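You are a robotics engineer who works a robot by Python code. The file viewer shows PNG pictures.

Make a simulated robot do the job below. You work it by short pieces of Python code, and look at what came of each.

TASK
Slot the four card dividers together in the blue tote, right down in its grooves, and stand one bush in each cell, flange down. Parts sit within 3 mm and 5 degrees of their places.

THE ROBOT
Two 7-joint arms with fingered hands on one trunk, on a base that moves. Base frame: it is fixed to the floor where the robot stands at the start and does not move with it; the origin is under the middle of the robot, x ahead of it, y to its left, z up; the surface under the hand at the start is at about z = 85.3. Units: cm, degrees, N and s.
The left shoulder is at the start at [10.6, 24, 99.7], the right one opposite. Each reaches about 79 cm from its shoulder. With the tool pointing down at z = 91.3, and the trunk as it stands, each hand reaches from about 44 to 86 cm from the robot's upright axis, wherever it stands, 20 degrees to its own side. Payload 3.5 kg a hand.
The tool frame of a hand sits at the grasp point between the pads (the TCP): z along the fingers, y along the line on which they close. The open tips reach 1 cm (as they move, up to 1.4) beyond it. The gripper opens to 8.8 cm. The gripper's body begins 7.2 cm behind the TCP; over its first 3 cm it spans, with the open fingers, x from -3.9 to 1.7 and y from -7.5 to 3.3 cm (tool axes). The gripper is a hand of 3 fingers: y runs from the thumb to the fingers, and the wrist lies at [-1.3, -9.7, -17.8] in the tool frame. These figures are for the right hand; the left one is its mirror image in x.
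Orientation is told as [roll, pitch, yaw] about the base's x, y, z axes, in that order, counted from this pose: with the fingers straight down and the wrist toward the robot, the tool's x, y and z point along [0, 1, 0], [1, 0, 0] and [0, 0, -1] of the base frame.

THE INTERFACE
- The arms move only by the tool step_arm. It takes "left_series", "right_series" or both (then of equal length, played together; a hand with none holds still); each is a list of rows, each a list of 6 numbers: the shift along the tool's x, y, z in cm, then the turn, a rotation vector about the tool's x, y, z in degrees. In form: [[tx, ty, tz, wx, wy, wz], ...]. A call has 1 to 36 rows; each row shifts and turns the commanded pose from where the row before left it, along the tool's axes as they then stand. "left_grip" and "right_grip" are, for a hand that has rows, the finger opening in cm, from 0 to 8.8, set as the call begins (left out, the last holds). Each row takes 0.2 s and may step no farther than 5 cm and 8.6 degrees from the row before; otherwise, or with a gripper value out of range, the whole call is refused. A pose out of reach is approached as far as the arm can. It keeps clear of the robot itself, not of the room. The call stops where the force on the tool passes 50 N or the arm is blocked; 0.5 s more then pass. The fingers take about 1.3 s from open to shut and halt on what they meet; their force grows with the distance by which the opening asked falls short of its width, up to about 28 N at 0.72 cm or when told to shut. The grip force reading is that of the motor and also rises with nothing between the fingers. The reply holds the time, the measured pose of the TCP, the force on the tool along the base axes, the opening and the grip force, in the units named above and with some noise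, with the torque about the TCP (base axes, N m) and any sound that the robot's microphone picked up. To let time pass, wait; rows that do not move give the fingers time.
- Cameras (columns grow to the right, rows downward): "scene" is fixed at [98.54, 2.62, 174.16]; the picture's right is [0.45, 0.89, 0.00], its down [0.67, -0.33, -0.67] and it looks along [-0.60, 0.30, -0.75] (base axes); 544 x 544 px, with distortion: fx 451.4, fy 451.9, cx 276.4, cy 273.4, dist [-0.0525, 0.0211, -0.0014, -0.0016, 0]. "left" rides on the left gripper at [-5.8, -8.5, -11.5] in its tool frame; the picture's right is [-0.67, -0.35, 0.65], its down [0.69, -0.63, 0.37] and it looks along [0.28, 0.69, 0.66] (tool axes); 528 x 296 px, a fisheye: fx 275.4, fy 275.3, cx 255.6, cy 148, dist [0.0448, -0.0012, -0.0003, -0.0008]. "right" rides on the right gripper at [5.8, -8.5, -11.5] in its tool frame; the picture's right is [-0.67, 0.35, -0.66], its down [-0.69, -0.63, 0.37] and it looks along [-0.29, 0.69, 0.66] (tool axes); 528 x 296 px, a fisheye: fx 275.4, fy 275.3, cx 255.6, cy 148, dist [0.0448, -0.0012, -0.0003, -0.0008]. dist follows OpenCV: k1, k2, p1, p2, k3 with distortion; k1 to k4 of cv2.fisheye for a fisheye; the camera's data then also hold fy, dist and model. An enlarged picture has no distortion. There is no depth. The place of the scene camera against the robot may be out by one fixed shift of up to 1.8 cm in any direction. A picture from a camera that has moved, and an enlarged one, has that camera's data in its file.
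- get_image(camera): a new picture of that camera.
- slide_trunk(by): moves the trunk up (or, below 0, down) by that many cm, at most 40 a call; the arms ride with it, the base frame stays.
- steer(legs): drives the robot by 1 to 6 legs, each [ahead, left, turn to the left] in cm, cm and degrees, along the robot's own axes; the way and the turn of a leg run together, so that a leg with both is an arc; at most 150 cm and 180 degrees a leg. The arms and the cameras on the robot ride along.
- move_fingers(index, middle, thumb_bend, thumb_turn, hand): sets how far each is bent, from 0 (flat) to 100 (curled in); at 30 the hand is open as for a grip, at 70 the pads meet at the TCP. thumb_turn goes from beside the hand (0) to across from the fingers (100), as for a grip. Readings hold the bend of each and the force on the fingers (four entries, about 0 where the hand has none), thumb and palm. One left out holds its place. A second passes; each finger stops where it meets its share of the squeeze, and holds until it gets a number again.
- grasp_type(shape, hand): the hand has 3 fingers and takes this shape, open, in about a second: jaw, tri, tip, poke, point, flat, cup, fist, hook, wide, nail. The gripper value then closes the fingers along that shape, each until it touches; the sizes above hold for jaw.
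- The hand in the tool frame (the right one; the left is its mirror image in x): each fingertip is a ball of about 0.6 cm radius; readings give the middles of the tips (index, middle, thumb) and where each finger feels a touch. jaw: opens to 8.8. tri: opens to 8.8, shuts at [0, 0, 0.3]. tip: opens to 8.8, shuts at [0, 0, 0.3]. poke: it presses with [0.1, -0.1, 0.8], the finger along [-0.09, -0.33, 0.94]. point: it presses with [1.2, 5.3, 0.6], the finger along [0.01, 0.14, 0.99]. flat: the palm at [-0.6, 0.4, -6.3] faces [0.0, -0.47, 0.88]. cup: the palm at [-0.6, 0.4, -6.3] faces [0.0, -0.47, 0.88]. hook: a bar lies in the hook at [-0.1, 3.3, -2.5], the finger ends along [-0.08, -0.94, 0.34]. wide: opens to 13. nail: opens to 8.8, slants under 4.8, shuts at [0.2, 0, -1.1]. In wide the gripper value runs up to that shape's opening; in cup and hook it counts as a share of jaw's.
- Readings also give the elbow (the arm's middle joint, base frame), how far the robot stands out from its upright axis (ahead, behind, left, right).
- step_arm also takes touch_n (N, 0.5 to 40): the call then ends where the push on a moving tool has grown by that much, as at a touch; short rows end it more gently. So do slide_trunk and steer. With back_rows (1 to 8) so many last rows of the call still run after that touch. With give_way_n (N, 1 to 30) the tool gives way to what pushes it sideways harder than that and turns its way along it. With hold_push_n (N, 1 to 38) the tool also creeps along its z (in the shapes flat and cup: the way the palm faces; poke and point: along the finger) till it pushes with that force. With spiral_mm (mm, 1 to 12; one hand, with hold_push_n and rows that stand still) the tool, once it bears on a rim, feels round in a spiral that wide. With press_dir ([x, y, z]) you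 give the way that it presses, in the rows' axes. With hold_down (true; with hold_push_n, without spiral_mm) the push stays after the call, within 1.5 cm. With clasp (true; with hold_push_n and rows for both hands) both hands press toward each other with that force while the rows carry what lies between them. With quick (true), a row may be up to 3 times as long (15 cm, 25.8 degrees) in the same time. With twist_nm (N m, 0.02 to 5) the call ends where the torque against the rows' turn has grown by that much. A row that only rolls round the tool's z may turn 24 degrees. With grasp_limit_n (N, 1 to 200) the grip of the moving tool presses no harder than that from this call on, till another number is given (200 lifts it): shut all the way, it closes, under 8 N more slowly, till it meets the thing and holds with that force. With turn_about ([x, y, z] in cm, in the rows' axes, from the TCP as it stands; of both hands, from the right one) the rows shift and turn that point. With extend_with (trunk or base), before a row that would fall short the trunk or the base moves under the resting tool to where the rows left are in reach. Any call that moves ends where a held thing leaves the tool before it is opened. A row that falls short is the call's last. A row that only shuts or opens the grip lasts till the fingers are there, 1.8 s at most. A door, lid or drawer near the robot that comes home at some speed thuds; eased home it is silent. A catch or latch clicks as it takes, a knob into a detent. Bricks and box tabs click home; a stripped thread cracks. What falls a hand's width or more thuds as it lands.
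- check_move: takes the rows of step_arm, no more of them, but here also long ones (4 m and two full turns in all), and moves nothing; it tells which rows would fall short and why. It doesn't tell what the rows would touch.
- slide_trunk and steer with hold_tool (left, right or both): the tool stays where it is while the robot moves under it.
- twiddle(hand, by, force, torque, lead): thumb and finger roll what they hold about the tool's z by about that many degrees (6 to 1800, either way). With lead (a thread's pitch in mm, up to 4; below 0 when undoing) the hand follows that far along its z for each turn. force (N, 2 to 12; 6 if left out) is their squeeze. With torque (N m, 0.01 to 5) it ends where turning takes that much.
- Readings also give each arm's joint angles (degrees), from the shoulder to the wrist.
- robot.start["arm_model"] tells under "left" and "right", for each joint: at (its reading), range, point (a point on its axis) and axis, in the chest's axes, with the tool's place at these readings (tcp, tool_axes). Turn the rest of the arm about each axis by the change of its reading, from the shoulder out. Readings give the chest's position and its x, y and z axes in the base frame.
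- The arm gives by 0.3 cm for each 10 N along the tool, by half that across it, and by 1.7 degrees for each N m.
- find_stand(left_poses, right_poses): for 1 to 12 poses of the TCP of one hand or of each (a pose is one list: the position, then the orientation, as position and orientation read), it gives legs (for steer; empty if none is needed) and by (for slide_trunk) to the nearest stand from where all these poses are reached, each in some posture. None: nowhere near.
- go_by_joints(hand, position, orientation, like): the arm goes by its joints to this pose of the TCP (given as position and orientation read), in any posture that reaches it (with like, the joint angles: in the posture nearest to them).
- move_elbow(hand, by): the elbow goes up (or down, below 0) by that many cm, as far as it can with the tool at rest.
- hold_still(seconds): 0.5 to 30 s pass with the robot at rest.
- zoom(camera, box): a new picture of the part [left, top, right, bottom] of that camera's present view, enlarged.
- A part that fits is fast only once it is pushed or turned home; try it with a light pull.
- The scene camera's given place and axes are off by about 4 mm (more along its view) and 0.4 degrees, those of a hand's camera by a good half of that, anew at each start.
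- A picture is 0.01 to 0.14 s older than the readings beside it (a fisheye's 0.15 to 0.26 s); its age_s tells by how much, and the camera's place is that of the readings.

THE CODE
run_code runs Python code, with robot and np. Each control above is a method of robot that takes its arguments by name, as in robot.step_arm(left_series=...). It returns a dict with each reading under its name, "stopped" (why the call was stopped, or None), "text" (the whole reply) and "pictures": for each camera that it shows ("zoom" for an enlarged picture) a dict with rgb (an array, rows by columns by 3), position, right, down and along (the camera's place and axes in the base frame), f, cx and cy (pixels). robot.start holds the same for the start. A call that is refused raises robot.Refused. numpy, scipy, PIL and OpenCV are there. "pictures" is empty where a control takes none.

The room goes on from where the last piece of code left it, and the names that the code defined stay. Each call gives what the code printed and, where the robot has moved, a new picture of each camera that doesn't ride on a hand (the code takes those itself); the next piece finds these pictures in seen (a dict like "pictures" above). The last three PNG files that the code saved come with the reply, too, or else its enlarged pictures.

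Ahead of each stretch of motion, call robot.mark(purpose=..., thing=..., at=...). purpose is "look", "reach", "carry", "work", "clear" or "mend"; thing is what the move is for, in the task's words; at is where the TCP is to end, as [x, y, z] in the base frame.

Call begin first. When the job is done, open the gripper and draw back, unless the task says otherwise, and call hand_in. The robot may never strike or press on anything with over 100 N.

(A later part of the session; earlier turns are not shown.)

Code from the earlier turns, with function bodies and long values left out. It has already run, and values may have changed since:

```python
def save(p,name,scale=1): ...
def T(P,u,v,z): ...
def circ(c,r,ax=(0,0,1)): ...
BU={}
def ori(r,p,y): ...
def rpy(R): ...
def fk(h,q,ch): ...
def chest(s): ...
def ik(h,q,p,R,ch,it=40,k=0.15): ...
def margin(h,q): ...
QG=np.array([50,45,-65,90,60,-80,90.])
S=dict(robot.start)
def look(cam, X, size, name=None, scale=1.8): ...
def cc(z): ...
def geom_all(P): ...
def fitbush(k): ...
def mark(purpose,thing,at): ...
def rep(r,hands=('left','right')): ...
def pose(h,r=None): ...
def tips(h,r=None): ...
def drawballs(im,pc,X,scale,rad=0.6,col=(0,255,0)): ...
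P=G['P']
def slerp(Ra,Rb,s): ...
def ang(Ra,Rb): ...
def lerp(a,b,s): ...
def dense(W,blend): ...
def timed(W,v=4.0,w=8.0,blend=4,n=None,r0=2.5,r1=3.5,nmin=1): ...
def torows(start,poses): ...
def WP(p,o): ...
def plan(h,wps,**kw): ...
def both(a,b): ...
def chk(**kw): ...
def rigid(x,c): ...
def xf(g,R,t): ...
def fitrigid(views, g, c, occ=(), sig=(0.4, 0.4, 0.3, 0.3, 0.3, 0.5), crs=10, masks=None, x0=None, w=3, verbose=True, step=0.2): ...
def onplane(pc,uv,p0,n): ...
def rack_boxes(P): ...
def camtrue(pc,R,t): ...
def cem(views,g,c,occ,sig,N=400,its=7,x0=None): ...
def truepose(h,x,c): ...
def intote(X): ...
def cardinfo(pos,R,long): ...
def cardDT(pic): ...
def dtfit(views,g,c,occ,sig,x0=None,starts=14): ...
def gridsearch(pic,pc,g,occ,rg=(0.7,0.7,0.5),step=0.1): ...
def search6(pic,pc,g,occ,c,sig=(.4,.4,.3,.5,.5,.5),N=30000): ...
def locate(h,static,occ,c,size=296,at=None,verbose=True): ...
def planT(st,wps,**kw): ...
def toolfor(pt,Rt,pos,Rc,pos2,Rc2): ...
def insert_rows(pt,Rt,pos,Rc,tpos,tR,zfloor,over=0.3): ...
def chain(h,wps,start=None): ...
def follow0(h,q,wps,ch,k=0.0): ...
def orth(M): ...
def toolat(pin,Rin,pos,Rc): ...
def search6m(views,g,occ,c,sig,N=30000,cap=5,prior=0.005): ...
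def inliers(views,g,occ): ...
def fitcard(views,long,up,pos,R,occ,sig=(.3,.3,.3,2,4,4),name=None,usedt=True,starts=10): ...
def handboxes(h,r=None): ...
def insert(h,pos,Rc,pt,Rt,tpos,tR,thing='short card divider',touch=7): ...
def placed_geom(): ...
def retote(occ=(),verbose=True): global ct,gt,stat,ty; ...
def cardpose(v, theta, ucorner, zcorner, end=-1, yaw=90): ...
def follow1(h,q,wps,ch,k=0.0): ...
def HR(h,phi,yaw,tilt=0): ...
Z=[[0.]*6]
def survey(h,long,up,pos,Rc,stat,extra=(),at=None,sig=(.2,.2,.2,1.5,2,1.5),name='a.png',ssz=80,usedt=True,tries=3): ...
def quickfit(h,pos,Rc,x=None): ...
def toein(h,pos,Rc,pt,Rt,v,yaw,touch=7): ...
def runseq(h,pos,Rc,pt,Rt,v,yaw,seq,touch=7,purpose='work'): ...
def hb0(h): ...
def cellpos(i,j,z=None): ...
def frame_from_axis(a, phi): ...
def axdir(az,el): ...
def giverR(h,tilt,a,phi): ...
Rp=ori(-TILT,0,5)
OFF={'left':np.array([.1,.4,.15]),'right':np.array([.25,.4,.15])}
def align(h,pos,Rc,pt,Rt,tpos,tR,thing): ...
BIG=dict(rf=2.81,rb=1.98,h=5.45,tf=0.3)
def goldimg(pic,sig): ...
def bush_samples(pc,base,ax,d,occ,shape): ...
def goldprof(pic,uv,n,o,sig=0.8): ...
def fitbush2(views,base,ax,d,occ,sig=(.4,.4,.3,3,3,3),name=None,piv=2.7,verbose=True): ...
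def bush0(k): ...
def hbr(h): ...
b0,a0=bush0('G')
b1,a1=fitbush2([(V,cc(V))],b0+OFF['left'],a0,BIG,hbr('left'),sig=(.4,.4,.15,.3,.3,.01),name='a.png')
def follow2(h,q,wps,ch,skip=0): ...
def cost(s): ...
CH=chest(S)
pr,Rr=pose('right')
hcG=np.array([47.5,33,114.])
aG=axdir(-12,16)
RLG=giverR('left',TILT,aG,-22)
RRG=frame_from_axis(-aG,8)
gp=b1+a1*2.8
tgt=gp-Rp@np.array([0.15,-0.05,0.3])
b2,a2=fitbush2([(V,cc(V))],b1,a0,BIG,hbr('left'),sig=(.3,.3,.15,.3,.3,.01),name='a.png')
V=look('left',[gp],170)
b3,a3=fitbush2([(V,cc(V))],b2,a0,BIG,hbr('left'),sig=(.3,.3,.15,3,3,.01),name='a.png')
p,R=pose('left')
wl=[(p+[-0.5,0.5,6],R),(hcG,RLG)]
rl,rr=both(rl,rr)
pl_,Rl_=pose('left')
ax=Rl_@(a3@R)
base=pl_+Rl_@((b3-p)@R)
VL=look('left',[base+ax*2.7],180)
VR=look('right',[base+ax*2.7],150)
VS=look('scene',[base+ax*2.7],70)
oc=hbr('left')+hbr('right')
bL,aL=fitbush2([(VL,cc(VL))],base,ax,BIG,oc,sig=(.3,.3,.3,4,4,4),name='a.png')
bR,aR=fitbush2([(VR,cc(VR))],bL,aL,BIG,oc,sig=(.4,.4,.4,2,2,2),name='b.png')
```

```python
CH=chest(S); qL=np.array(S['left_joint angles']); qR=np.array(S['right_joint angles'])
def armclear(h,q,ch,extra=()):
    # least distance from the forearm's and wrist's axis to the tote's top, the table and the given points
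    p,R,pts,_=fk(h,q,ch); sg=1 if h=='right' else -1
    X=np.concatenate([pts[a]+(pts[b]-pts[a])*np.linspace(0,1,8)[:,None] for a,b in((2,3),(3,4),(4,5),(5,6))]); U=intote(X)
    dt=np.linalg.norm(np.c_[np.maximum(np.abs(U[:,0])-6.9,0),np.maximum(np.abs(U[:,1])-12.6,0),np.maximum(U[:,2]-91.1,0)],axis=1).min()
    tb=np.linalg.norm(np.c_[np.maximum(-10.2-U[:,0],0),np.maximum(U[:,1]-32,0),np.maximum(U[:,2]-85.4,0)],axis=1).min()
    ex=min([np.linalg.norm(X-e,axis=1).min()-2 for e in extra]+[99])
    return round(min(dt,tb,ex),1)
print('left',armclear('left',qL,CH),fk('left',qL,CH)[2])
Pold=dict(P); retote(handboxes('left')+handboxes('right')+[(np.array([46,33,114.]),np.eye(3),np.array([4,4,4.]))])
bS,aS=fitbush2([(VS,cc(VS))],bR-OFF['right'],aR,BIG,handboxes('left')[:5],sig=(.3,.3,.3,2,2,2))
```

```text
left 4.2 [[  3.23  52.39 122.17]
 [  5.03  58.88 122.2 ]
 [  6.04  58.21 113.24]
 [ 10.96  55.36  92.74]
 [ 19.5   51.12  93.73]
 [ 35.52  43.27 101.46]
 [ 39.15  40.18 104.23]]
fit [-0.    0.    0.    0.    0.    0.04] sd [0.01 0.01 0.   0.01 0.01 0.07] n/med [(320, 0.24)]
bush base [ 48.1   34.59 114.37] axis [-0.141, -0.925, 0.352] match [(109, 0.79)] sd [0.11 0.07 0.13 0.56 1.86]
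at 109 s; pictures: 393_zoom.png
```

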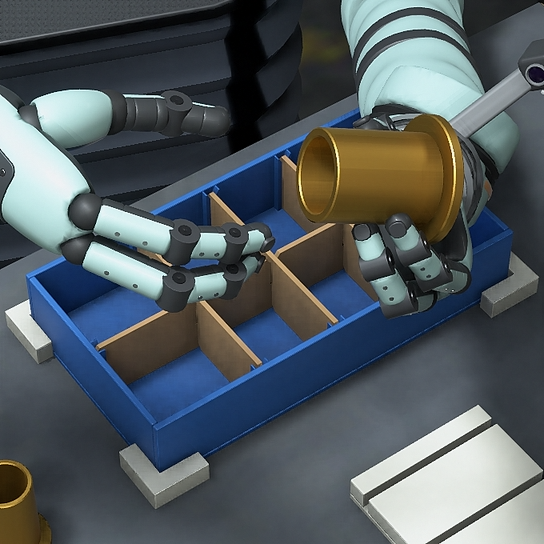

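```python
aT=aR+aS; aT/=np.linalg.norm(aT); endR=bR+aR*5.45
pr,Rr=pose('right'); zt=-aT; y=Rr[:,1]-(Rr[:,1]@zt)*zt; y/=np.linalg.norm(y); RT=np.c_[np.cross(y,zt),y,zt]
tT=endR-RT@np.array([-0.18,-0.05,-0.48]); print(tT,rpy(RT),(tT-pr)@Rr)
def jway(h,q0,p1,R1,ch,seed=None,ss=(0.25,0.5,0.75),mix=1.0):
    q1,e,a=ik(h,QG if seed is None else seed,np.array(p1,float),R1,ch,k=0); p0=fk(h,q0,ch)[0]; out=[]
    for s in ss:
        p,R,_,_=fk(h,q0+(q1-q0)*s,ch); out.append((mix*p+(1-mix)*(p0+(np.array(p1)-p0)*s),R))
    return out,q1
def follow3(h,q,poses,ch,extra=(),verbose=False):
    wm=999; cl=999; we=0; mj=0; tot=0; ez=999
    for pp,RR in poses:
        q0=q; q,e,a=ik(h,q,pp,RR,ch,it=5,k=0); wm=min(wm,margin(h,q)); c=armclear(h,q,ch,extra); cl=min(cl,c); we=max(we,e); mj=max(mj,np.abs(q-q0).max()); tot+=np.abs(q-q0).max()
        if verbose: print(pp.round(1),q.round(0),c)
    return dict(m=round(wm),clear=float(cl),e=round(float(we),1),jump=round(mj),tot=round(tot),n=len(poses),q=q.round(0).tolist()),q
_,qT=follow3('right',qR,[(tT,RT)]*2,CH); pl_,Rl_=pose('left'); up=(tT+Rl_[:,2]*5.5,RT)
_,qU=follow3('right',qT,[up]*2,CH); print(qT.round(0),qU.round(0))
for yaw in(53,75,98):
    tgt=(cellpos(-1,3,96.5),ori(0,0,yaw))
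    print(yaw,'direct',follow3('right',qT,timed([(tT,RT),up,tgt]),CH)[0])
    for seed in([100,35,-100,105,80,-50,30],[75,25,-80,100,85,-70,30]):
      for mix in(1,0):
        w,q1=jway('right',qU,*tgt,CH,seed,mix=mix); print('   ',mix,q1.round(0),follow3('right',qT,timed([(tT,RT),up]+w+[tgt]),CH)[0],[a[0].round(0).tolist() for a in w] if mix else '')
```

```text
[ 47.4   30.19 115.98] [ 70.08   5.11 -11.25] [0.97 0.29 3.87]
[ 112.   51. -112.  110.  155.   22.   30.] [ 117.   57. -111.  108.  158.   12.   34.]
53 direct {'m': 4, 'clear': 18.8, 'e': 0.0, 'jump': 8, 'tot': 77, 'n': 16, 'q': [154.0, -9.0, -127.0, 118.0, 160.0, 31.0, -4.0]}
    1 [ 94.  16. -92. 119.  62. -68.  92.] {'m': 7, 'clear': 18.8, 'e': 0.0, 'jump': 11, 'tot': 93, 'n': 18, 'q': [162.0, -15.0, -130.0, 117.0, 147.0, 34.0, 14.0]} [[37.0, 36.0, 111.0], [28.0, 38.0, 102.0], [25.0, 40.0, 97.0]]
    0 [ 94.  16. -92. 119.  62. -68.  92.] {'m': 1, 'clear': 18.8, 'e': 0.0, 'jump': 26, 'tot': 142, 'n': 18, 'q': [169.0, -20.0, -131.0, 117.0, 138.0, 39.0, 27.0]} 
    1 [ 76.  15. -80. 119.  65. -84.  82.] {'m': 7, 'clear': 18.4, 'e': 0.0, 'jump': 11, 'tot': 100, 'n': 19, 'q': [162.0, -15.0, -130.0, 117.0, 146.0, 35.0, 15.0]} [[36.0, 36.0, 109.0], [26.0, 38.0, 100.0], [23.0, 40.0, 95.0]]
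    0 [ 76.  15. -80. 119.  65. -84.  82.] {'m': 0, 'clear': 18.8, 'e': 0.0, 'jump': 35, 'tot': 168, 'n': 19, 'q': [170.0, -21.0, -132.0, 117.0, 137.0, 40.0, 30.0]} 
75 direct {'m': 7, 'clear': 18.8, 'e': 0.0, 'jump': 7, 'tot': 77, 'n': 18, 'q': [141.0, 0.0, -127.0, 114.0, 136.0, 22.0, -9.0]}
    1 [ 94.  19. -92. 115.  69. -48.  55.] {'m': 7, 'clear': 18.8, 'e': 0.0, 'jump': 9, 'tot': 77, 'n': 19, 'q': [144.0, -3.0, -129.0, 114.0, 129.0, 25.0, -0.0]} [[39.0, 36.0, 112.0], [31.0, 39.0, 104.0], [26.0, 41.0, 99.0]]
    0 [ 94.  19. -92. 115.  69. -48.  55.] {'m': 7, 'clear': 18.8, 'e': 0.0, 'jump': 20, 'tot': 121, 'n': 19, 'q': [149.0, -6.0, -132.0, 113.0, 122.0, 30.0, 8.0]} 
    1 [ 75.  18. -78. 115.  74. -69.  47.] {'m': 7, 'clear': 18.8, 'e': 0.0, 'jump': 12, 'tot': 89, 'n': 19, 'q': [146.0, -4.0, -130.0, 114.0, 127.0, 27.0, 2.0]} [[37.0, 36.0, 110.0], [28.0, 39.0, 102.0], [24.0, 41.0, 97.0]]
    0 [ 75.  18. -78. 115.  74. -69.  47.] {'m': 7, 'clear': 18.8, 'e': 0.0, 'jump': 28, 'tot': 150, 'n': 19, 'q': [149.0, -6.0, -132.0, 113.0, 122.0, 30.0, 9.0]} 
98 direct {'m': 7, 'clear': 18.8, 'e': 0.0, 'jump': 6, 'tot': 72, 'n': 20, 'q': [105.0, 18.0, -101.0, 107.0, 104.0, -26.0, 0.0]}
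    1 [ 96.  19. -94. 107.  99. -38.   5.] {'m': 7, 'clear': 18.8, 'e': 0.0, 'jump': 6, 'tot': 60, 'n': 20, 'q': [112.0, 16.0, -107.0, 107.0, 111.0, -18.0, -7.0]} [[41.0, 35.0, 113.0], [34.0, 40.0, 106.0], [28.0, 42.0, 100.0]]
    0 [ 96.  19. -94. 107.  99. -38.   5.] {'m': 7, 'clear': 18.8, 'e': 0.0, 'jump': 8, 'tot': 81, 'n': 20, 'q': [108.0, 17.0, -105.0, 107.0, 107.0, -22.0, -3.0]} 
    1 [ 76.  17. -76. 107.  95. -65.   9.] {'m': 7, 'clear': 18.8, 'e': 0.0, 'jump': 7, 'tot': 74, 'n': 21, 'q': [109.0, 17.0, -105.0, 107.0, 107.0, -21.0, -3.0]} [[39.0, 36.0, 111.0], [30.0, 40.0, 104.0], [25.0, 42.0, 99.0]]
    0 [ 76.  17. -76. 107.  95. -65.   9.] {'m': 7, 'clear': 18.8, 'e': 0.0, 'jump': 10, 'tot': 111, 'n': 21, 'q': [104.0, 18.0, -100.0, 107.0, 103.0, -28.0, 1.0]}
at 109 s; pictures: none, as the robot has not moved
```

```python
rows=plan('right',[(tT,RT)],v=1.5,w=3,r0=2,r1=3)+Z*2; assert chk(right_series=rows)
mark('reach','large bush, flange up',tT)
r=rep(robot.step_arm(right_series=rows),['right'])
VR=look('right',[bR+aR*3.5],170); oc=hbr('left')[:3]+hbr('right')
bR,aR=fitbush2([(VR,cc(VR))],bR,aT,BIG,oc,sig=(.25,.25,.25,1.5,1.5,1.5),name='a.png')
pr,Rr=pose('right'); print('free end in tool',(bR+aR*5.45-pr)@Rr,'axis',(aR@Rr).round(3))
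look('scene',[bR+aR*3.5],70,'b.png',1.6)
pl_,Rl_=pose('left'); d=np.array([0.15,1,0.05]); d-=Rl_[:,1]*(d@Rl_[:,1]); d/=np.linalg.norm(d); print(d,d@Rl_)
BP={k:np.r_[BU[k][:2],90.8] for k in BU}
for yaw in(-20,0,15):
  for via in([],[([58,42,110],(-90,5,0))],[([60,40,106],(-70,0,5))]):
    w=[(pl_,Rl_),(pl_+d*6,Rl_)]+[WP(*v) for v in via]+[WP(BP['F']+[0,0,6],(0,0,yaw))]
    print(yaw,len(via),follow3('left',np.array(S['left_joint angles']),timed(w),CH,[BP[k] for k in 'CDE'])[0])
```

```text
t 110.9 stopped: None
right pos [47.36, 30.12, 115.92] ori [70.0, 5.1, -11.2] F [0.4, -0.4, -0.6] T [0.01, 0.0, 0.02] w 5.46 gf 0.1
   tips [[0.44, 3.35, 0.27], [-0.92, 3.42, 0.3], [0.04, -3.48, 0.2]] ff [0.0, 0.0, 0.1, 0.0, 0.1, 0.0] q [116.3, 50.2, -117.2, 110.3, 146.4, 24.7, 40.1] elbow [19.21, -2.92, 137.86]
  * left_mean force : [-0.01, 0.05, -2.57]
  * left_touch : [[-0.68, 1.88, 0.32], [0.81, 1.72, 0.51], [-0.1, -1.95, 0.33]]
  * right_mean force : [-0.04, 0.03, 0.23]
  * right joints allow a turn about the tool's z of : [100.0, -360.0]
bush base [ 48.    34.88 114.09] axis [-0.172, -0.925, 0.338] match [(59, 0.9)] sd [0.08 0.08 0.06 0.59 1.39]
free end in tool [-0.13 -0.24 -0.31] axis [-0.01 -0.02 -1.  ]
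[ 0.3   0.95 -0.  ] [-0.91  0.   -0.43]
-20 0 {'m': 22, 'clear': 4.6, 'e': 0.0, 'jump': 7, 'tot': 95, 'n': 24, 'q': [62.0, 43.0, -44.0, 62.0, 73.0, -69.0, 38.0]}
-20 1 {'m': 22, 'clear': 4.6, 'e': 0.0, 'jump': 7, 'tot': 97, 'n': 24, 'q': [64.0, 45.0, -50.0, 62.0, 76.0, -65.0, 39.0]}
-20 1 {'m': 22, 'clear': 4.6, 'e': 0.0, 'jump': 19, 'tot': 138, 'n': 24, 'q': [71.0, 49.0, -65.0, 62.0, 83.0, -57.0, 41.0]}
0 0 {'m': 22, 'clear': 4.6, 'e': 0.0, 'jump': 8, 'tot': 102, 'n': 24, 'q': [70.0, 46.0, -63.0, 65.0, 71.0, -71.0, 72.0]}
0 1 {'m': 22, 'clear': 4.6, 'e': 0.0, 'jump': 7, 'tot': 102, 'n': 24, 'q': [68.0, 45.0, -58.0, 65.0, 69.0, -73.0, 71.0]}
0 1 {'m': 22, 'clear': 4.6, 'e': 0.0, 'jump': 19, 'tot': 140, 'n': 24, 'q': [70.0, 46.0, -63.0, 65.0, 71.0, -70.0, 72.0]}
15 0 {'m': 22, 'clear': 4.6, 'e': 0.0, 'jump': 14, 'tot': 171, 'n': 24, 'q': [97.0, 42.0, -118.0, 62.0, 93.0, -53.0, 96.0]}
15 1 {'m': 22, 'clear': 4.6, 'e': 0.0, 'jump': 8, 'tot': 125, 'n': 24, 'q': [71.0, 42.0, -62.0, 62.0, 68.0, -82.0, 91.0]}
15 1 {'m': 22, 'clear': 4.6, 'e': 0.0, 'jump': 19, 'tot': 154, 'n': 24, 'q': [71.0, 42.0, -61.0, 62.0, 67.0, -83.0, 91.0]}
at 111 s; pictures: scene, a.png, b.png
```

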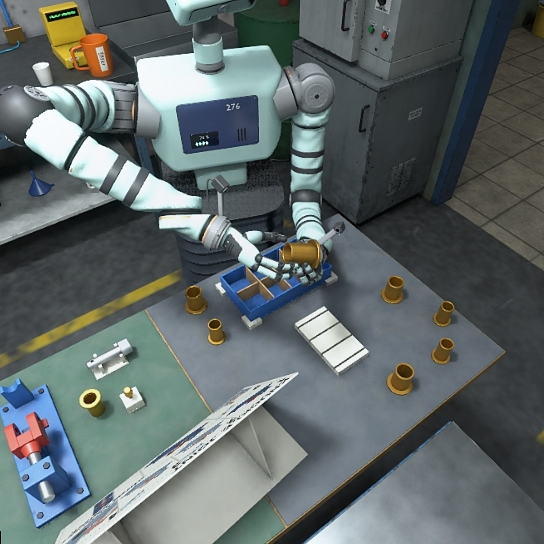

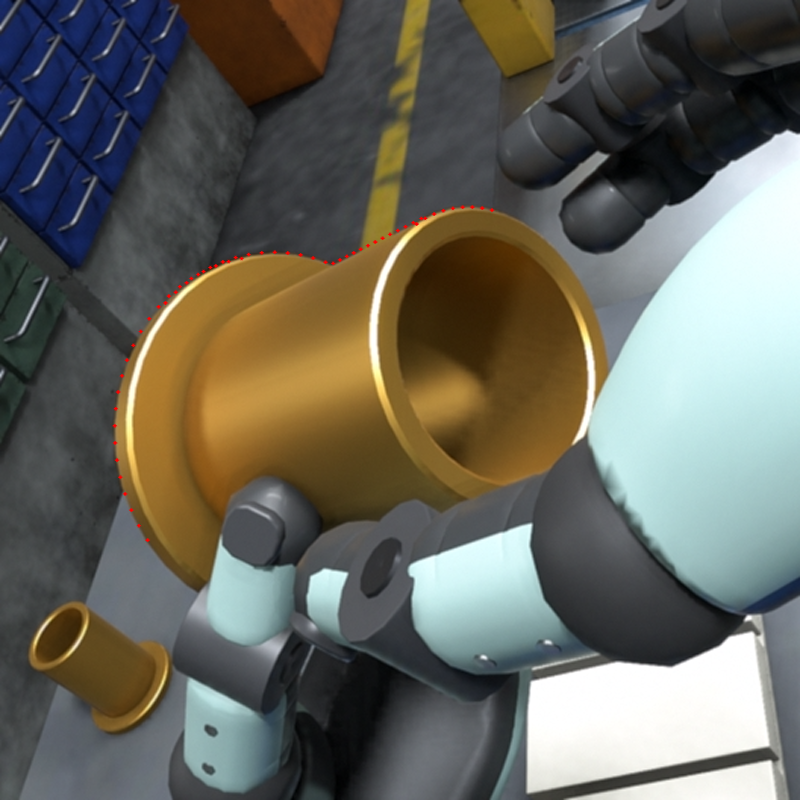

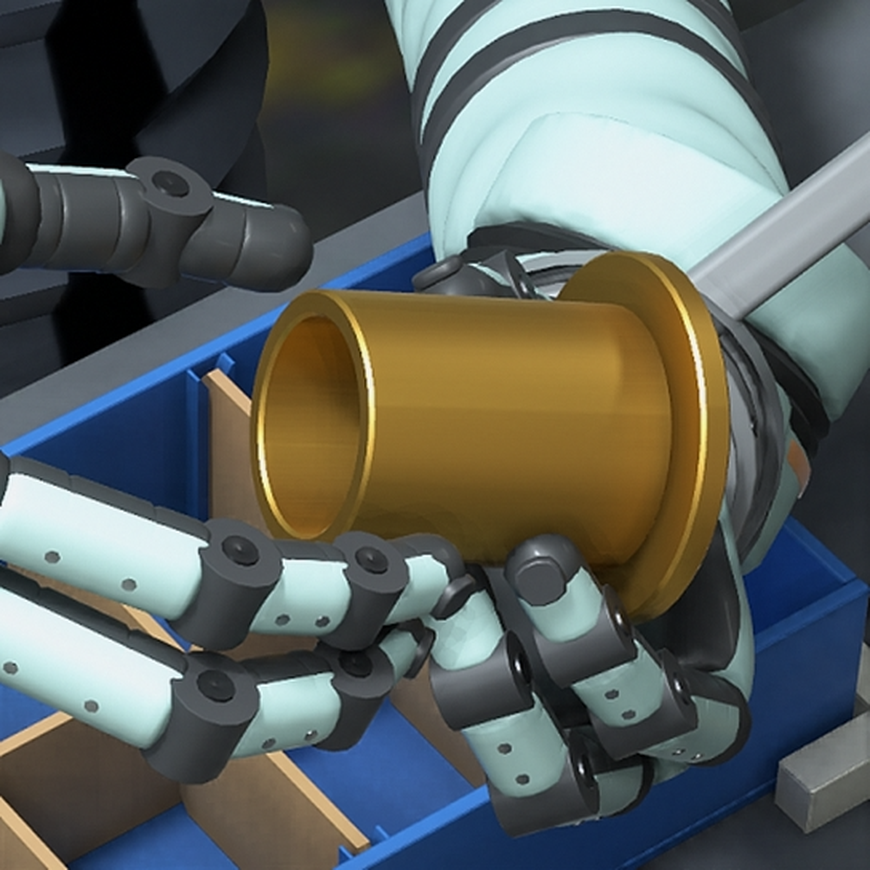

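```python
mark('reach','large bush, flange up',pose('right')[0])
r=rep(robot.step_arm(right_series=[[0.05,-0.17,0.17,0,0,0]]+Z*5,right_grip=0,grasp_limit_n=22))
VR=look('right',[bR+aR*3.5],170); oc=hbr('left')[:3]+hbr('right')
bR,aR=fitbush2([(VR,cc(VR))],bR,aR,BIG,oc,sig=(.25,.25,.25,2.5,2.5,2.5),name='a.png')
pr,Rr=pose('right'); print('free end in tool',(bR+aR*5.45-pr)@Rr,'axis',(aR@Rr).round(3))
look('scene',[bR+aR*3.5],70,'b.png',1.6);
```

```text
t 112.6 stopped: None
left pos [47.67, 33.02, 114.22] ori [-154.9, 18.2, -17.3] F [-0.8, 0.2, -3.0] T [0.01, -0.01, -0.02] w 3.09 gf 14.0
   tips [[-0.57, 2.21, 0.24], [0.97, 2.07, 0.23], [0.0, -2.38, 0.29]] ff [8.9, 5.1, 0.0, 0.0, 13.8, 0.1] q [11.5, -2.6, -10.7, 105.8, 124.0, -16.6, 41.8] elbow [10.69, 55.3, 92.78]
right pos [47.16, 30.28, 116.0] ori [70.0, 5.1, -11.2] F [0.6, 0.3, 0.3] T [0.0, 0.01, -0.01] w 3.05 gf 14.8
   tips [[0.5, 2.1, 0.25], [-0.97, 2.14, 0.29], [-0.05, -2.23, 0.22]] ff [12.1, 7.3, 0.0, 0.0, 18.2, 0.0] q [116.6, 50.1, -117.4, 110.7, 146.6, 25.1, 39.9] elbow [19.09, -2.91, 137.9]
  * left_mean force : [-0.5, -0.17, -2.77]
  * left_touch : [[-0.63, 1.83, 0.33], [0.83, 1.74, 0.39], [-0.03, -2.05, 0.29]]
  * right_mean force : [0.42, 0.03, 0.12]
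  * right_touch : [[0.44, 1.83, 0.27], [-0.87, 1.92, 0.32], [-0.01, -1.96, 0.26]]
  * right joints allow a turn about the tool's z of : [100.0, -360.0]
bush base [ 48.04  34.93 114.21] axis [-0.177, -0.927, 0.329] match [(57, 0.91)] sd [0.08 0.09 0.06 0.75 2.32]
free end in tool [-0.13 -0.01 -0.39] axis [-0.01 -0.02 -1.  ]
at 113 s; pictures: scene, a.png, b.png
```

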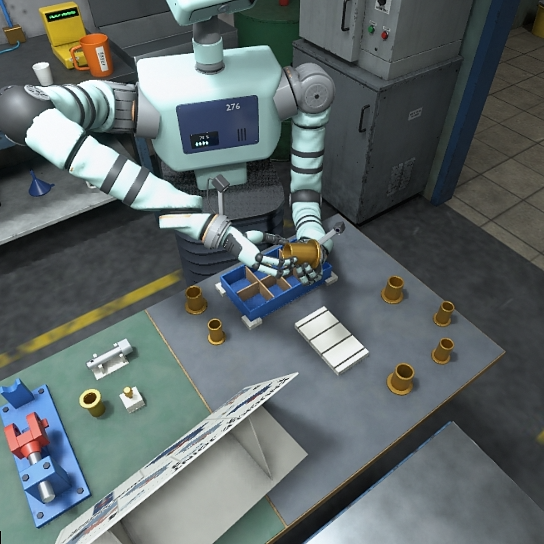

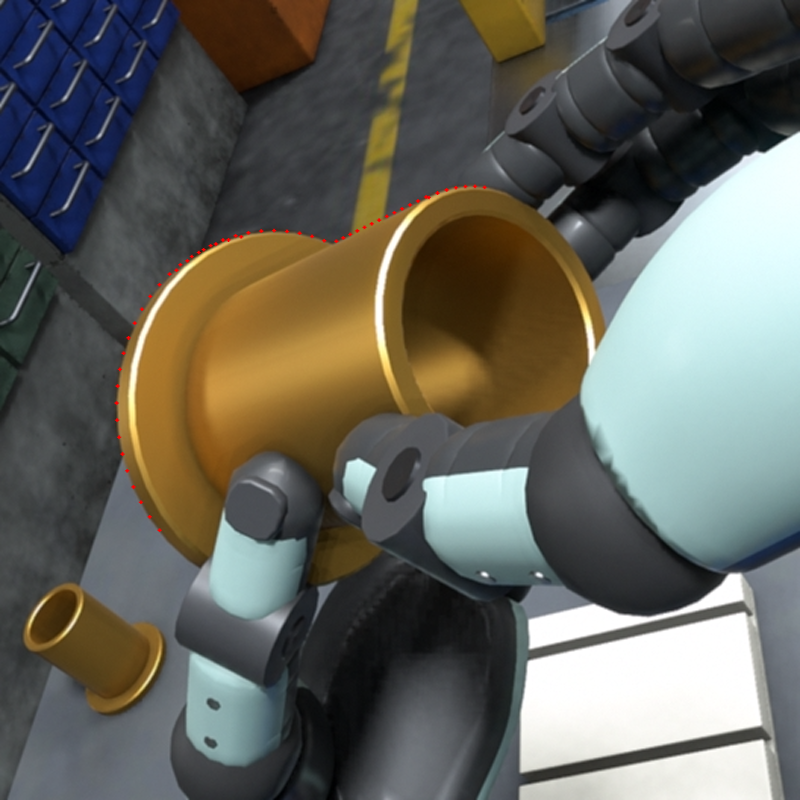

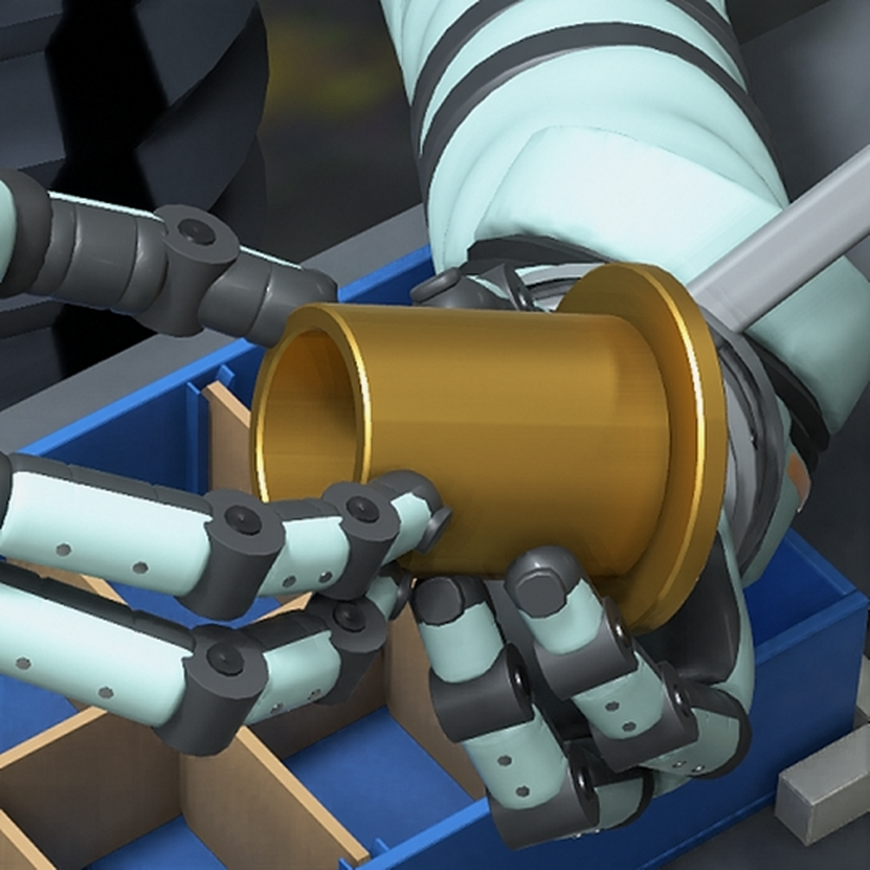

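```python
mark('clear','large bush, flange up',pose('left')[0])
r=rep(robot.step_arm(left_series=Z*5,left_grip=7.6))
VR=look('right',[bR+aR*3.5],170); VS=look('scene',[bR+aR*2.7],70); oc=hbr('left')[:3]+hbr('right')
bR,aR=fitbush2([(VR,cc(VR))],bR,aR,BIG,oc,sig=(.3,.3,.3,5,5,5),name='a.png')
pr,Rr=pose('right'); print('free end in tool',(bR+aR*5.45-pr)@Rr,'axis',(aR@Rr).round(3)); save(VS,'b.png',1.6)
```

```text
t 114.7 stopped: None
left pos [47.66, 33.05, 114.21] ori [-154.9, 18.2, -17.3] F [-0.3, 0.2, -0.1] T [0.0, -0.01, -0.03] w 7.71 gf 0.1
   tips [[-0.49, 4.41, 0.37], [1.0, 4.36, 0.28], [0.1, -4.45, 0.3]] ff [0.0, 0.0, 0.0, 0.0, 0.1, 0.0] q [11.4, -2.5, -10.7, 105.9, 124.0, -16.6, 41.8] elbow [10.69, 55.3, 92.78]
right pos [47.33, 30.38, 115.88] ori [69.9, 5.1, -11.2] F [1.0, 0.0, 0.2] T [-0.03, -0.01, -0.01] w 3.05 gf 15.6
   tips [[0.5, 1.96, 0.27], [-0.97, 2.14, 0.29], [-0.09, -2.28, 0.21]] ff [8.2, 6.7, 0.1, 0.0, 13.8, 0.1] q [116.6, 49.9, -117.5, 110.6, 146.6, 25.1, 39.8] elbow [19.5, -2.72, 137.46]
  * left_mean force : [-0.23, -0.16, -0.71]
  * right_mean force : [0.37, 0.03, 0.0]
  * right_touch : [[0.4, 1.66, 0.24], [-0.94, 1.86, 0.24], [-0.21, -2.06, 0.19]]
  * left joints allow a turn about the tool's z of : [0.0, -110.0]
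bush base [ 47.75  34.44 113.09] axis [-0.145, -0.84, 0.523] match [(70, 0.87)] sd [0.05 0.06 0.05 0.84 4.21]
free end in tool [-0.16 -0.26 -0.56] axis [ 0.2  -0.03 -0.98]
at 115 s; pictures: scene, a.png, b.png
```

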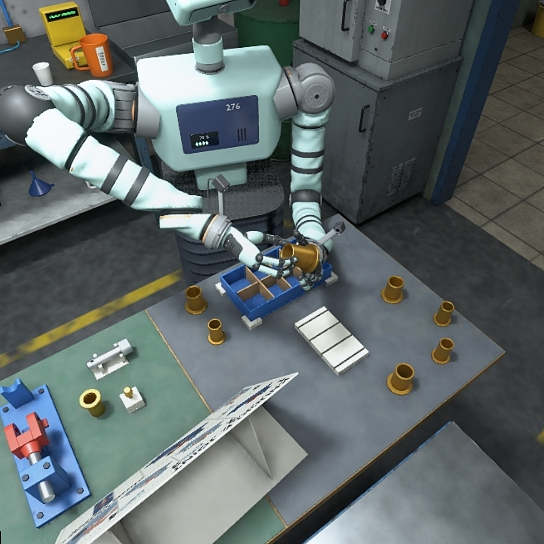

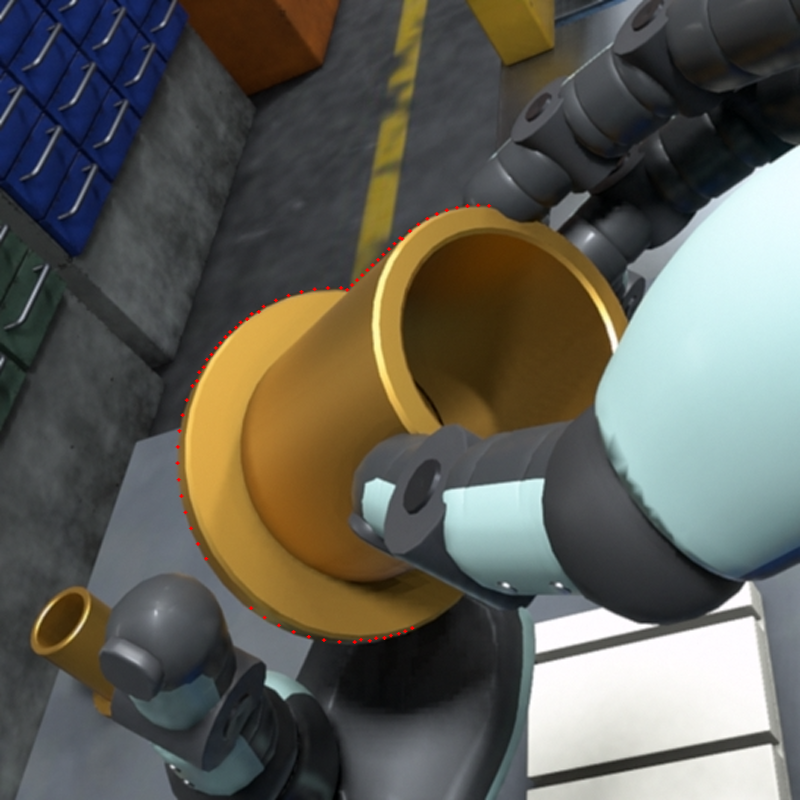

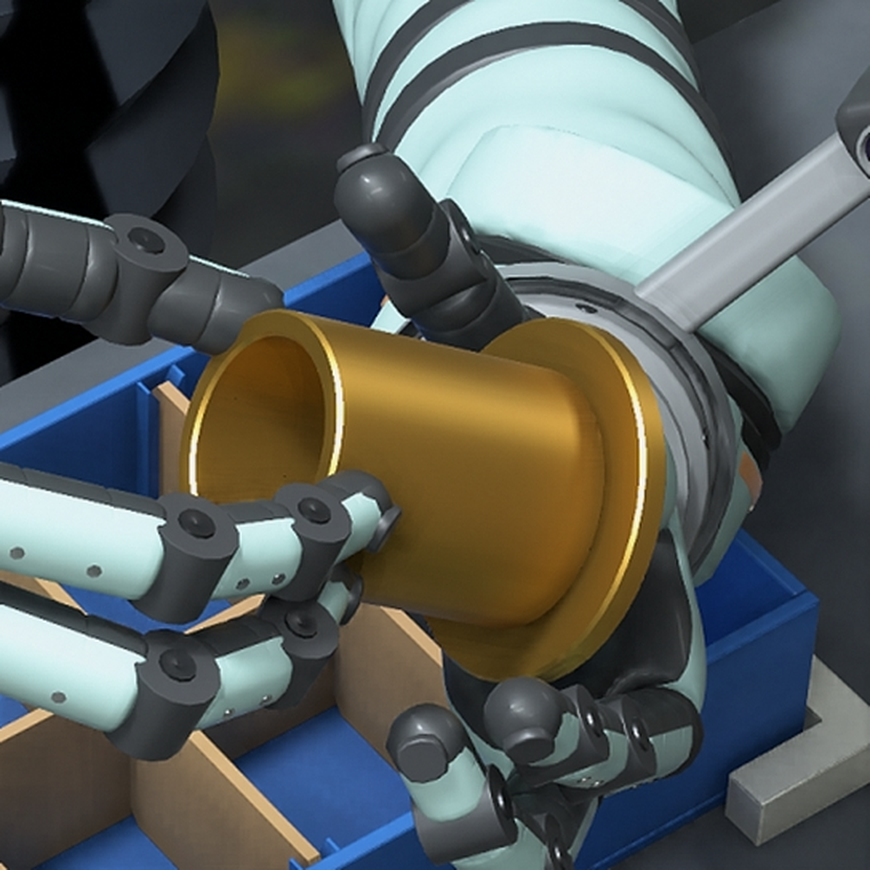

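```python
import inspect, time
pR,RR=pose('right'); pL,RL=pose('left')
print(pR,pL,bR,aR)
Xb=pR+RR@bR
z1=look('scene',[Xb+RR@aR*2.7],110,'a.png')
z2=look('left',[Xb+RR@aR*2],200,'b.png')
z3=look('right',[Xb+RR@aR*3],200,'c.png')
print(S['right_fingertips'],S['left_fingertips'],S['left_finger forces'],S['right_finger forces'])
```

```text
[ 47.33  30.38 115.88] [ 47.66  33.05 114.21] [ 47.75  34.44 113.09] [-0.14 -0.84  0.52]
[[0.5, 1.96, 0.27], [-0.97, 2.14, 0.29], [-0.09, -2.28, 0.21]] [[-0.49, 4.41, 0.37], [1.0, 4.36, 0.28], [0.1, -4.45, 0.3]] [0.0, 0.0, 0.0, 0.0, 0.1, 0.0] [8.2, 6.7, 0.1, 0.0, 13.8, 0.1]
at 115 s; pictures: a.png, b.png, c.png
```

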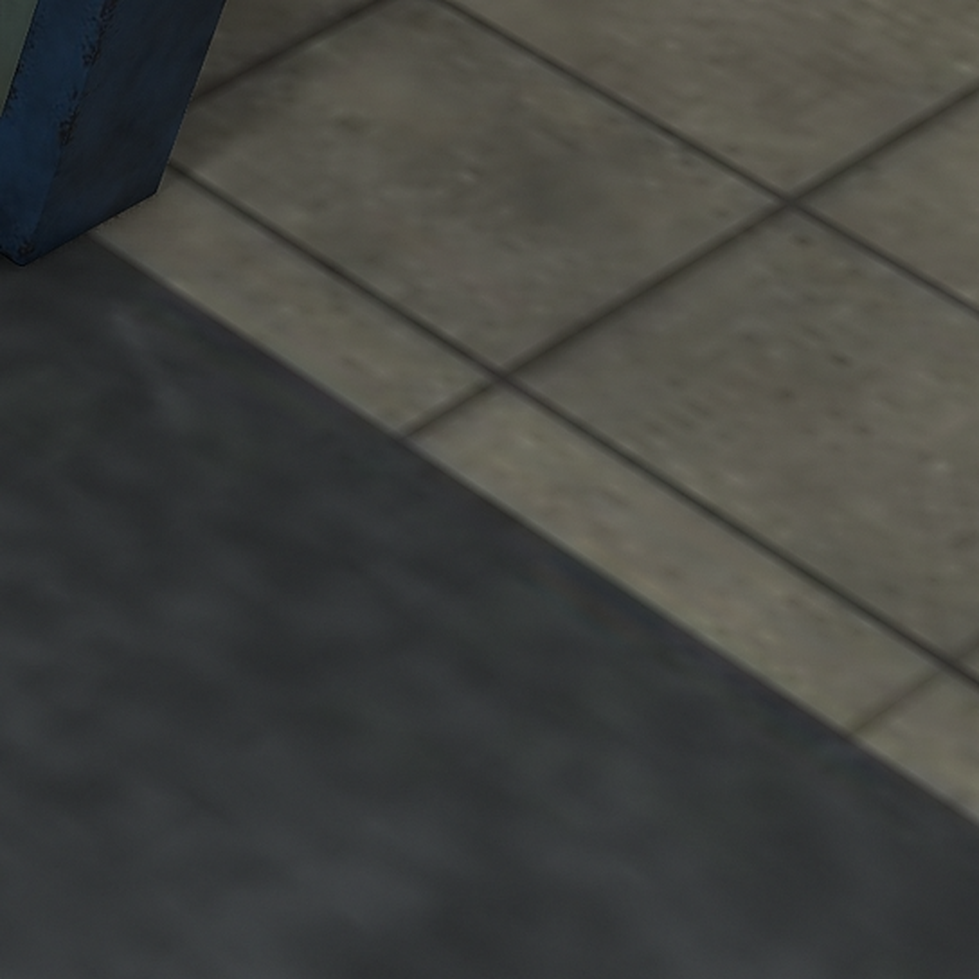

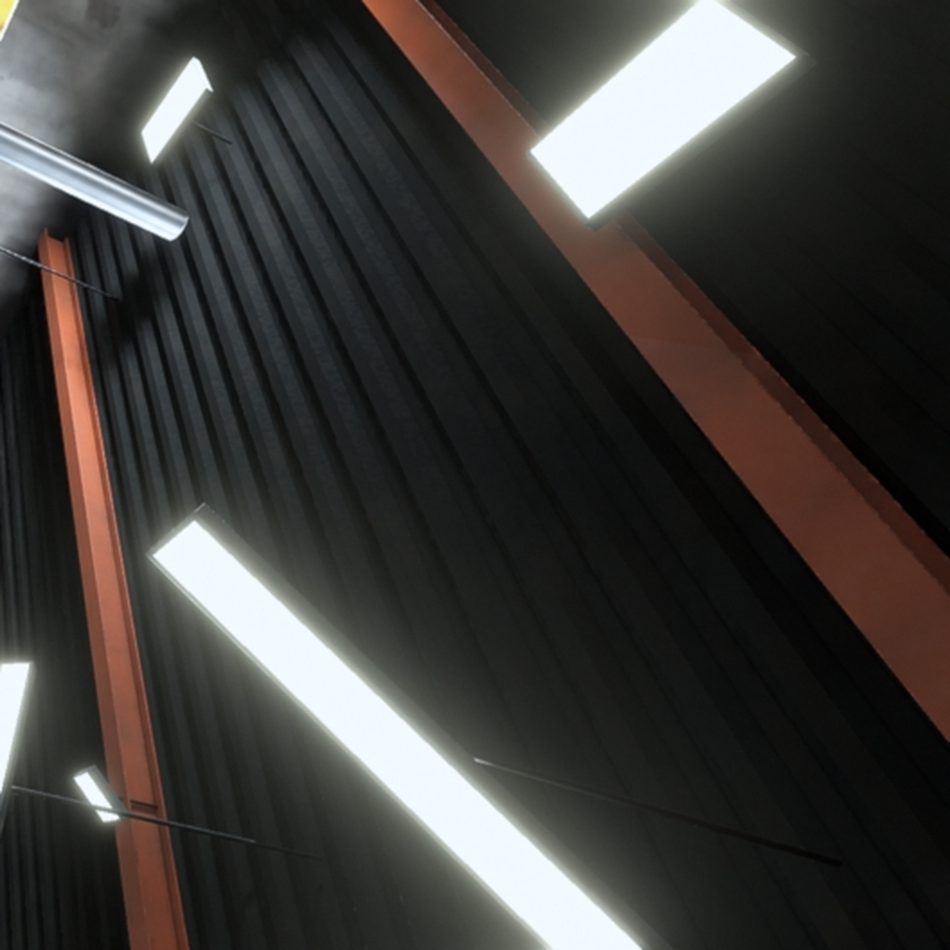

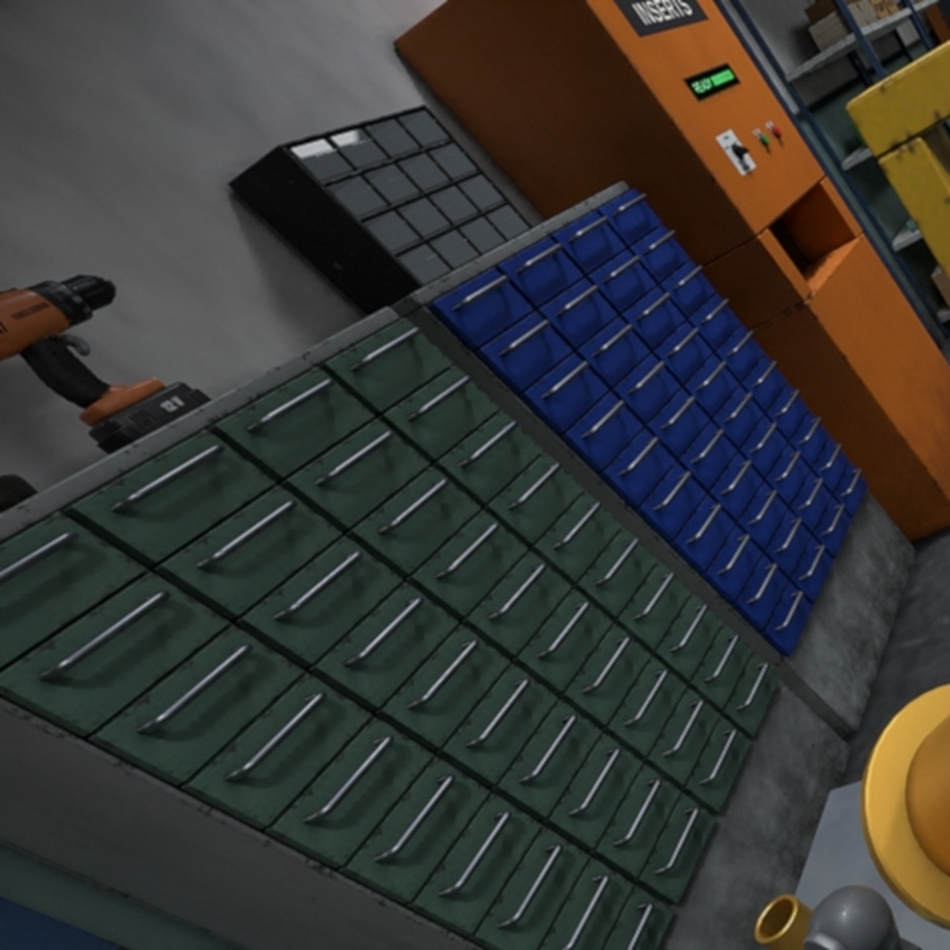

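```python
Xc=bR+aR*2.7
z1=look('scene',[Xc-OFF['right']],110,'a.png')
z2=look('left',[Xc],200,'b.png')
z3=look('right',[Xc],200,'c.png')
```

```text
at 115 s; pictures: a.png, b.png, c.png
```

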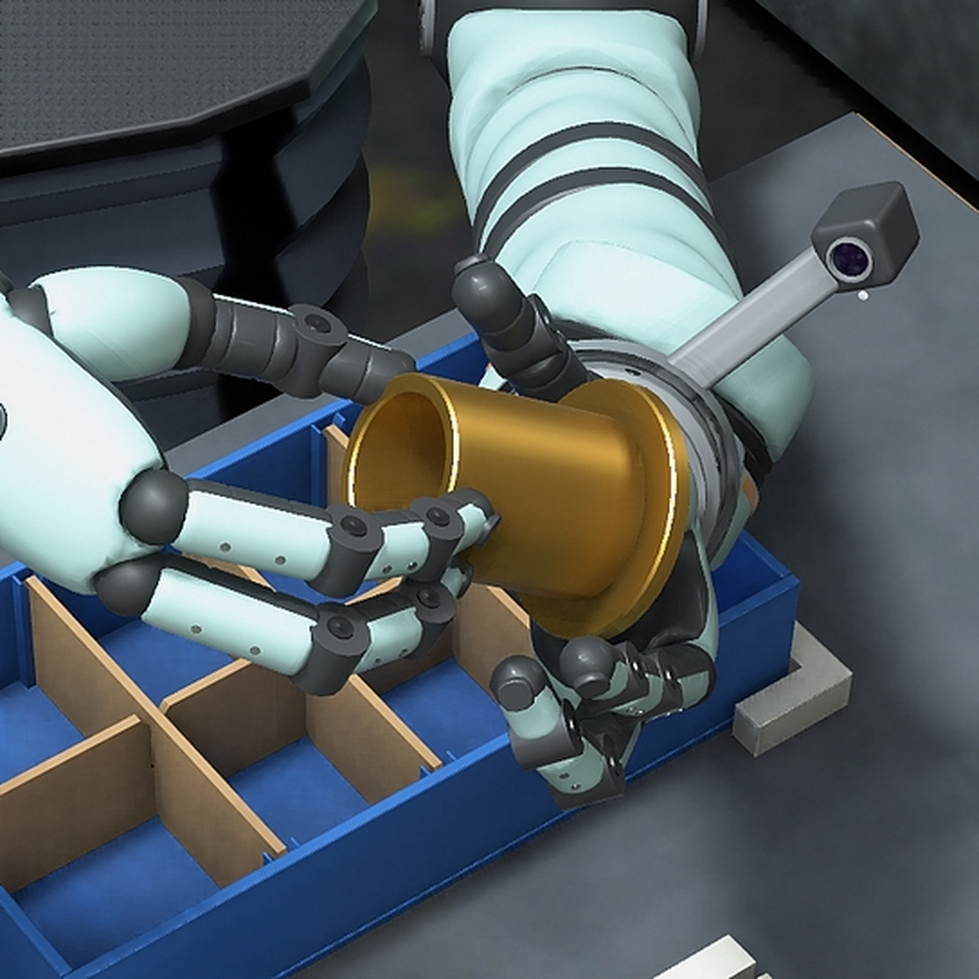

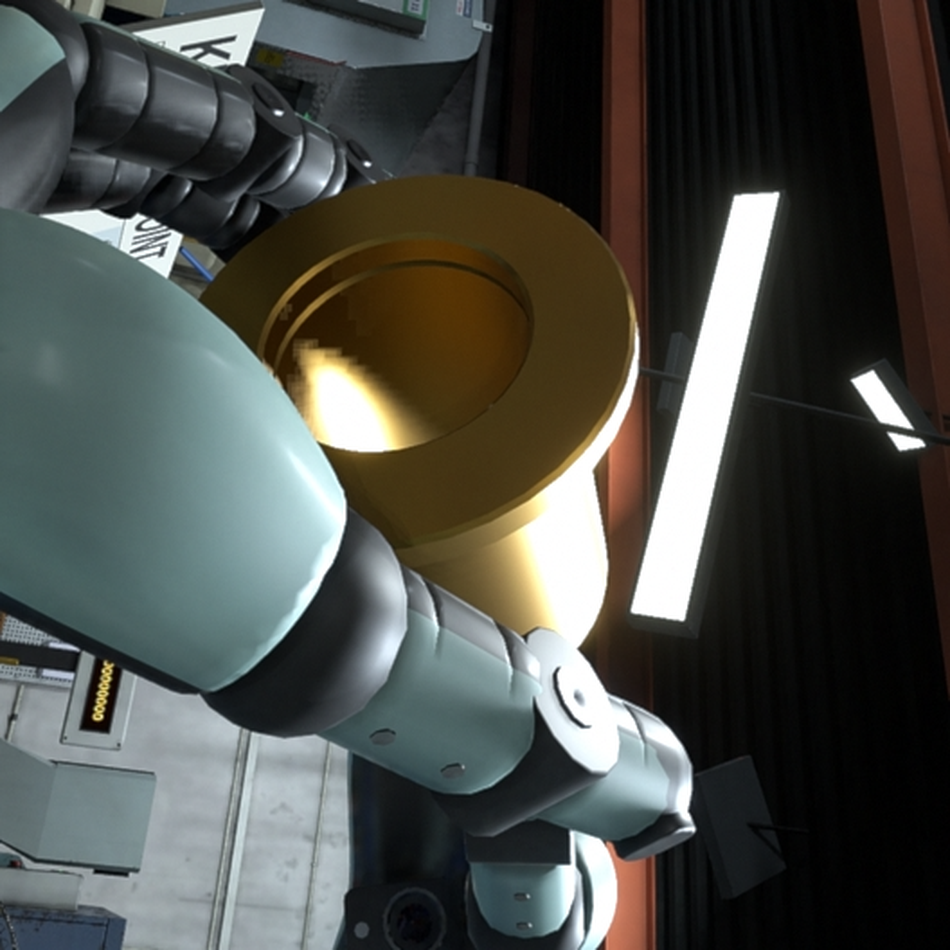

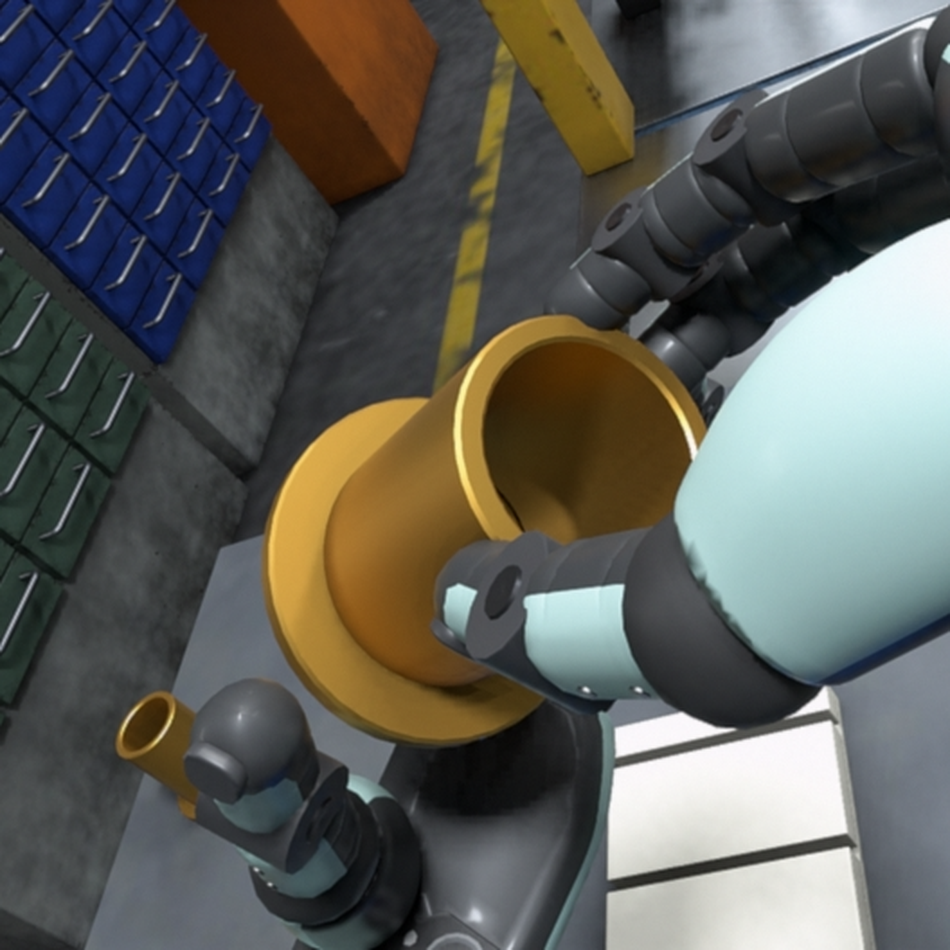

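```python
occ=hbr('right')+hbr('left')
b2,a2=fitbush2([(z3,cc(z3))],bR,aR,BIG,hbr('right'),sig=(.2,.2,.2,3,3,3),name='a.png')
print('in right tool: free end',RR.T@(b2+a2*5.45-pR),'axis',RR.T@a2)
Fl=circ(b2,2.81,a2); U=(Fl-pL)@RL
print('flange in left tool: x',U[:,0].min(),U[:,0].max(),'y',U[:,1].min(),U[:,1].max(),'z',U[:,2].min(),U[:,2].max())
d=(U-np.array([0.6,0.4,-6.3]))@np.array([0,-0.47,0.88]); k=d.argmin(); print('palm gap',d.min(),U[k])
print(S['left_contact_force'],S['right_contact_force'],S['right_wrist_torque'])
print({k:np.round(v,2).tolist() for k,v in BU.items()}); print({k:np.round(v,2).tolist() for k,v in BP.items()})
print(P,OFF)
```

```text
bush base [ 47.76  34.43 113.1 ] axis [-0.148, -0.838, 0.525] match [(72, 0.89)] sd [0.06 0.06 0.06 0.66 2.54]
in right tool: free end [-0.15 -0.28 -0.56] axis [ 0.2  -0.03 -0.98]
flange in left tool: x -3.0984694974599623 1.634128768632447 y -2.7606150222574253 2.848450484801191 z -3.1392073238723075 -0.09207218798136932
palm gap 2.500839350563533 [ 1.12  1.87 -2.67]
[-0.3, 0.2, -0.1] [1.0, 0.0, 0.2] [-0.03, -0.01, -0.01]
{'A': [26.54, 15.33, 2.81, 1.97, 5.48], 'B': [37.81, 16.37, 2.11, 1.51, 5.47], 'C': [46.18, 61.02, 2.82, 1.98, 5.43], 'D': [58.06, 67.29, 2.11, 1.53, 5.45], 'E': [66.06, 60.09, 2.11, 1.52, 5.44], 'F': [67.28, 47.51, 2.82, 1.98, 5.43], 'G': [65.65, 31.89, 2.81, 1.97, 5.5], 'H': [43.55, -13.0, 2.12, 1.54, 5.46]}
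{'A': [26.54, 15.33, 90.8], 'B': [37.81, 16.37, 90.8], 'C': [46.18, 61.02, 90.8], 'D': [58.06, 67.29, 90.8], 'E': [66.06, 60.09, 90.8], 'F': [67.28, 47.51, 90.8], 'G': [65.65, 31.89, 90.8], 'H': [43.55, -13.0, 90.8]}
{'tx': np.float64(29.221742465545184), 'ty': np.float64(36.51498653081719), 'tyaw': np.float64(8.576644344203482), 'W': 6.8846655533711445, 'L': 12.535556397336384, 't': 0.3567876789585346, 'top': 90.2061328164257, 'fl': 85.60826443980459, 'p': 5.2973926121939945, 'd': 0.4226439299556608, 'g': 0.5006875672371786, 'gi': 0.1854313974630862, 'rt': 90.10403901290636, 'x1': 44.18099567805515, 'y1': 38.807668808817475, 'a1': 8.346840511576865, 'x2': 48.56713358618295, 'y2': 39.45510986682474, 'a2': 8.35410516654062, 'x3': 52.95723209717887, 'y3': 40.10324429872206, 'a3': 8.361998543112584, 'x4': 57.34696668337158, 'y4': 40.75014332397653, 'a4': 8.382443527584597, 'hs': 6.444077679609113, 'hl': 12.089697344513137, 'th': 0.3149973432722125, 'dt': 90.07800184711627, 'db': 85.67264944982398, 'c': 0.2037085022515172, 's': 0.466737686506343, 'tab': 85.32661290189354} {'left': array([0.1 , 0.4 , 0.15]), 'right': array([0.25, 0.4 , 0.15])}
at 115 s; pictures: a.png
```

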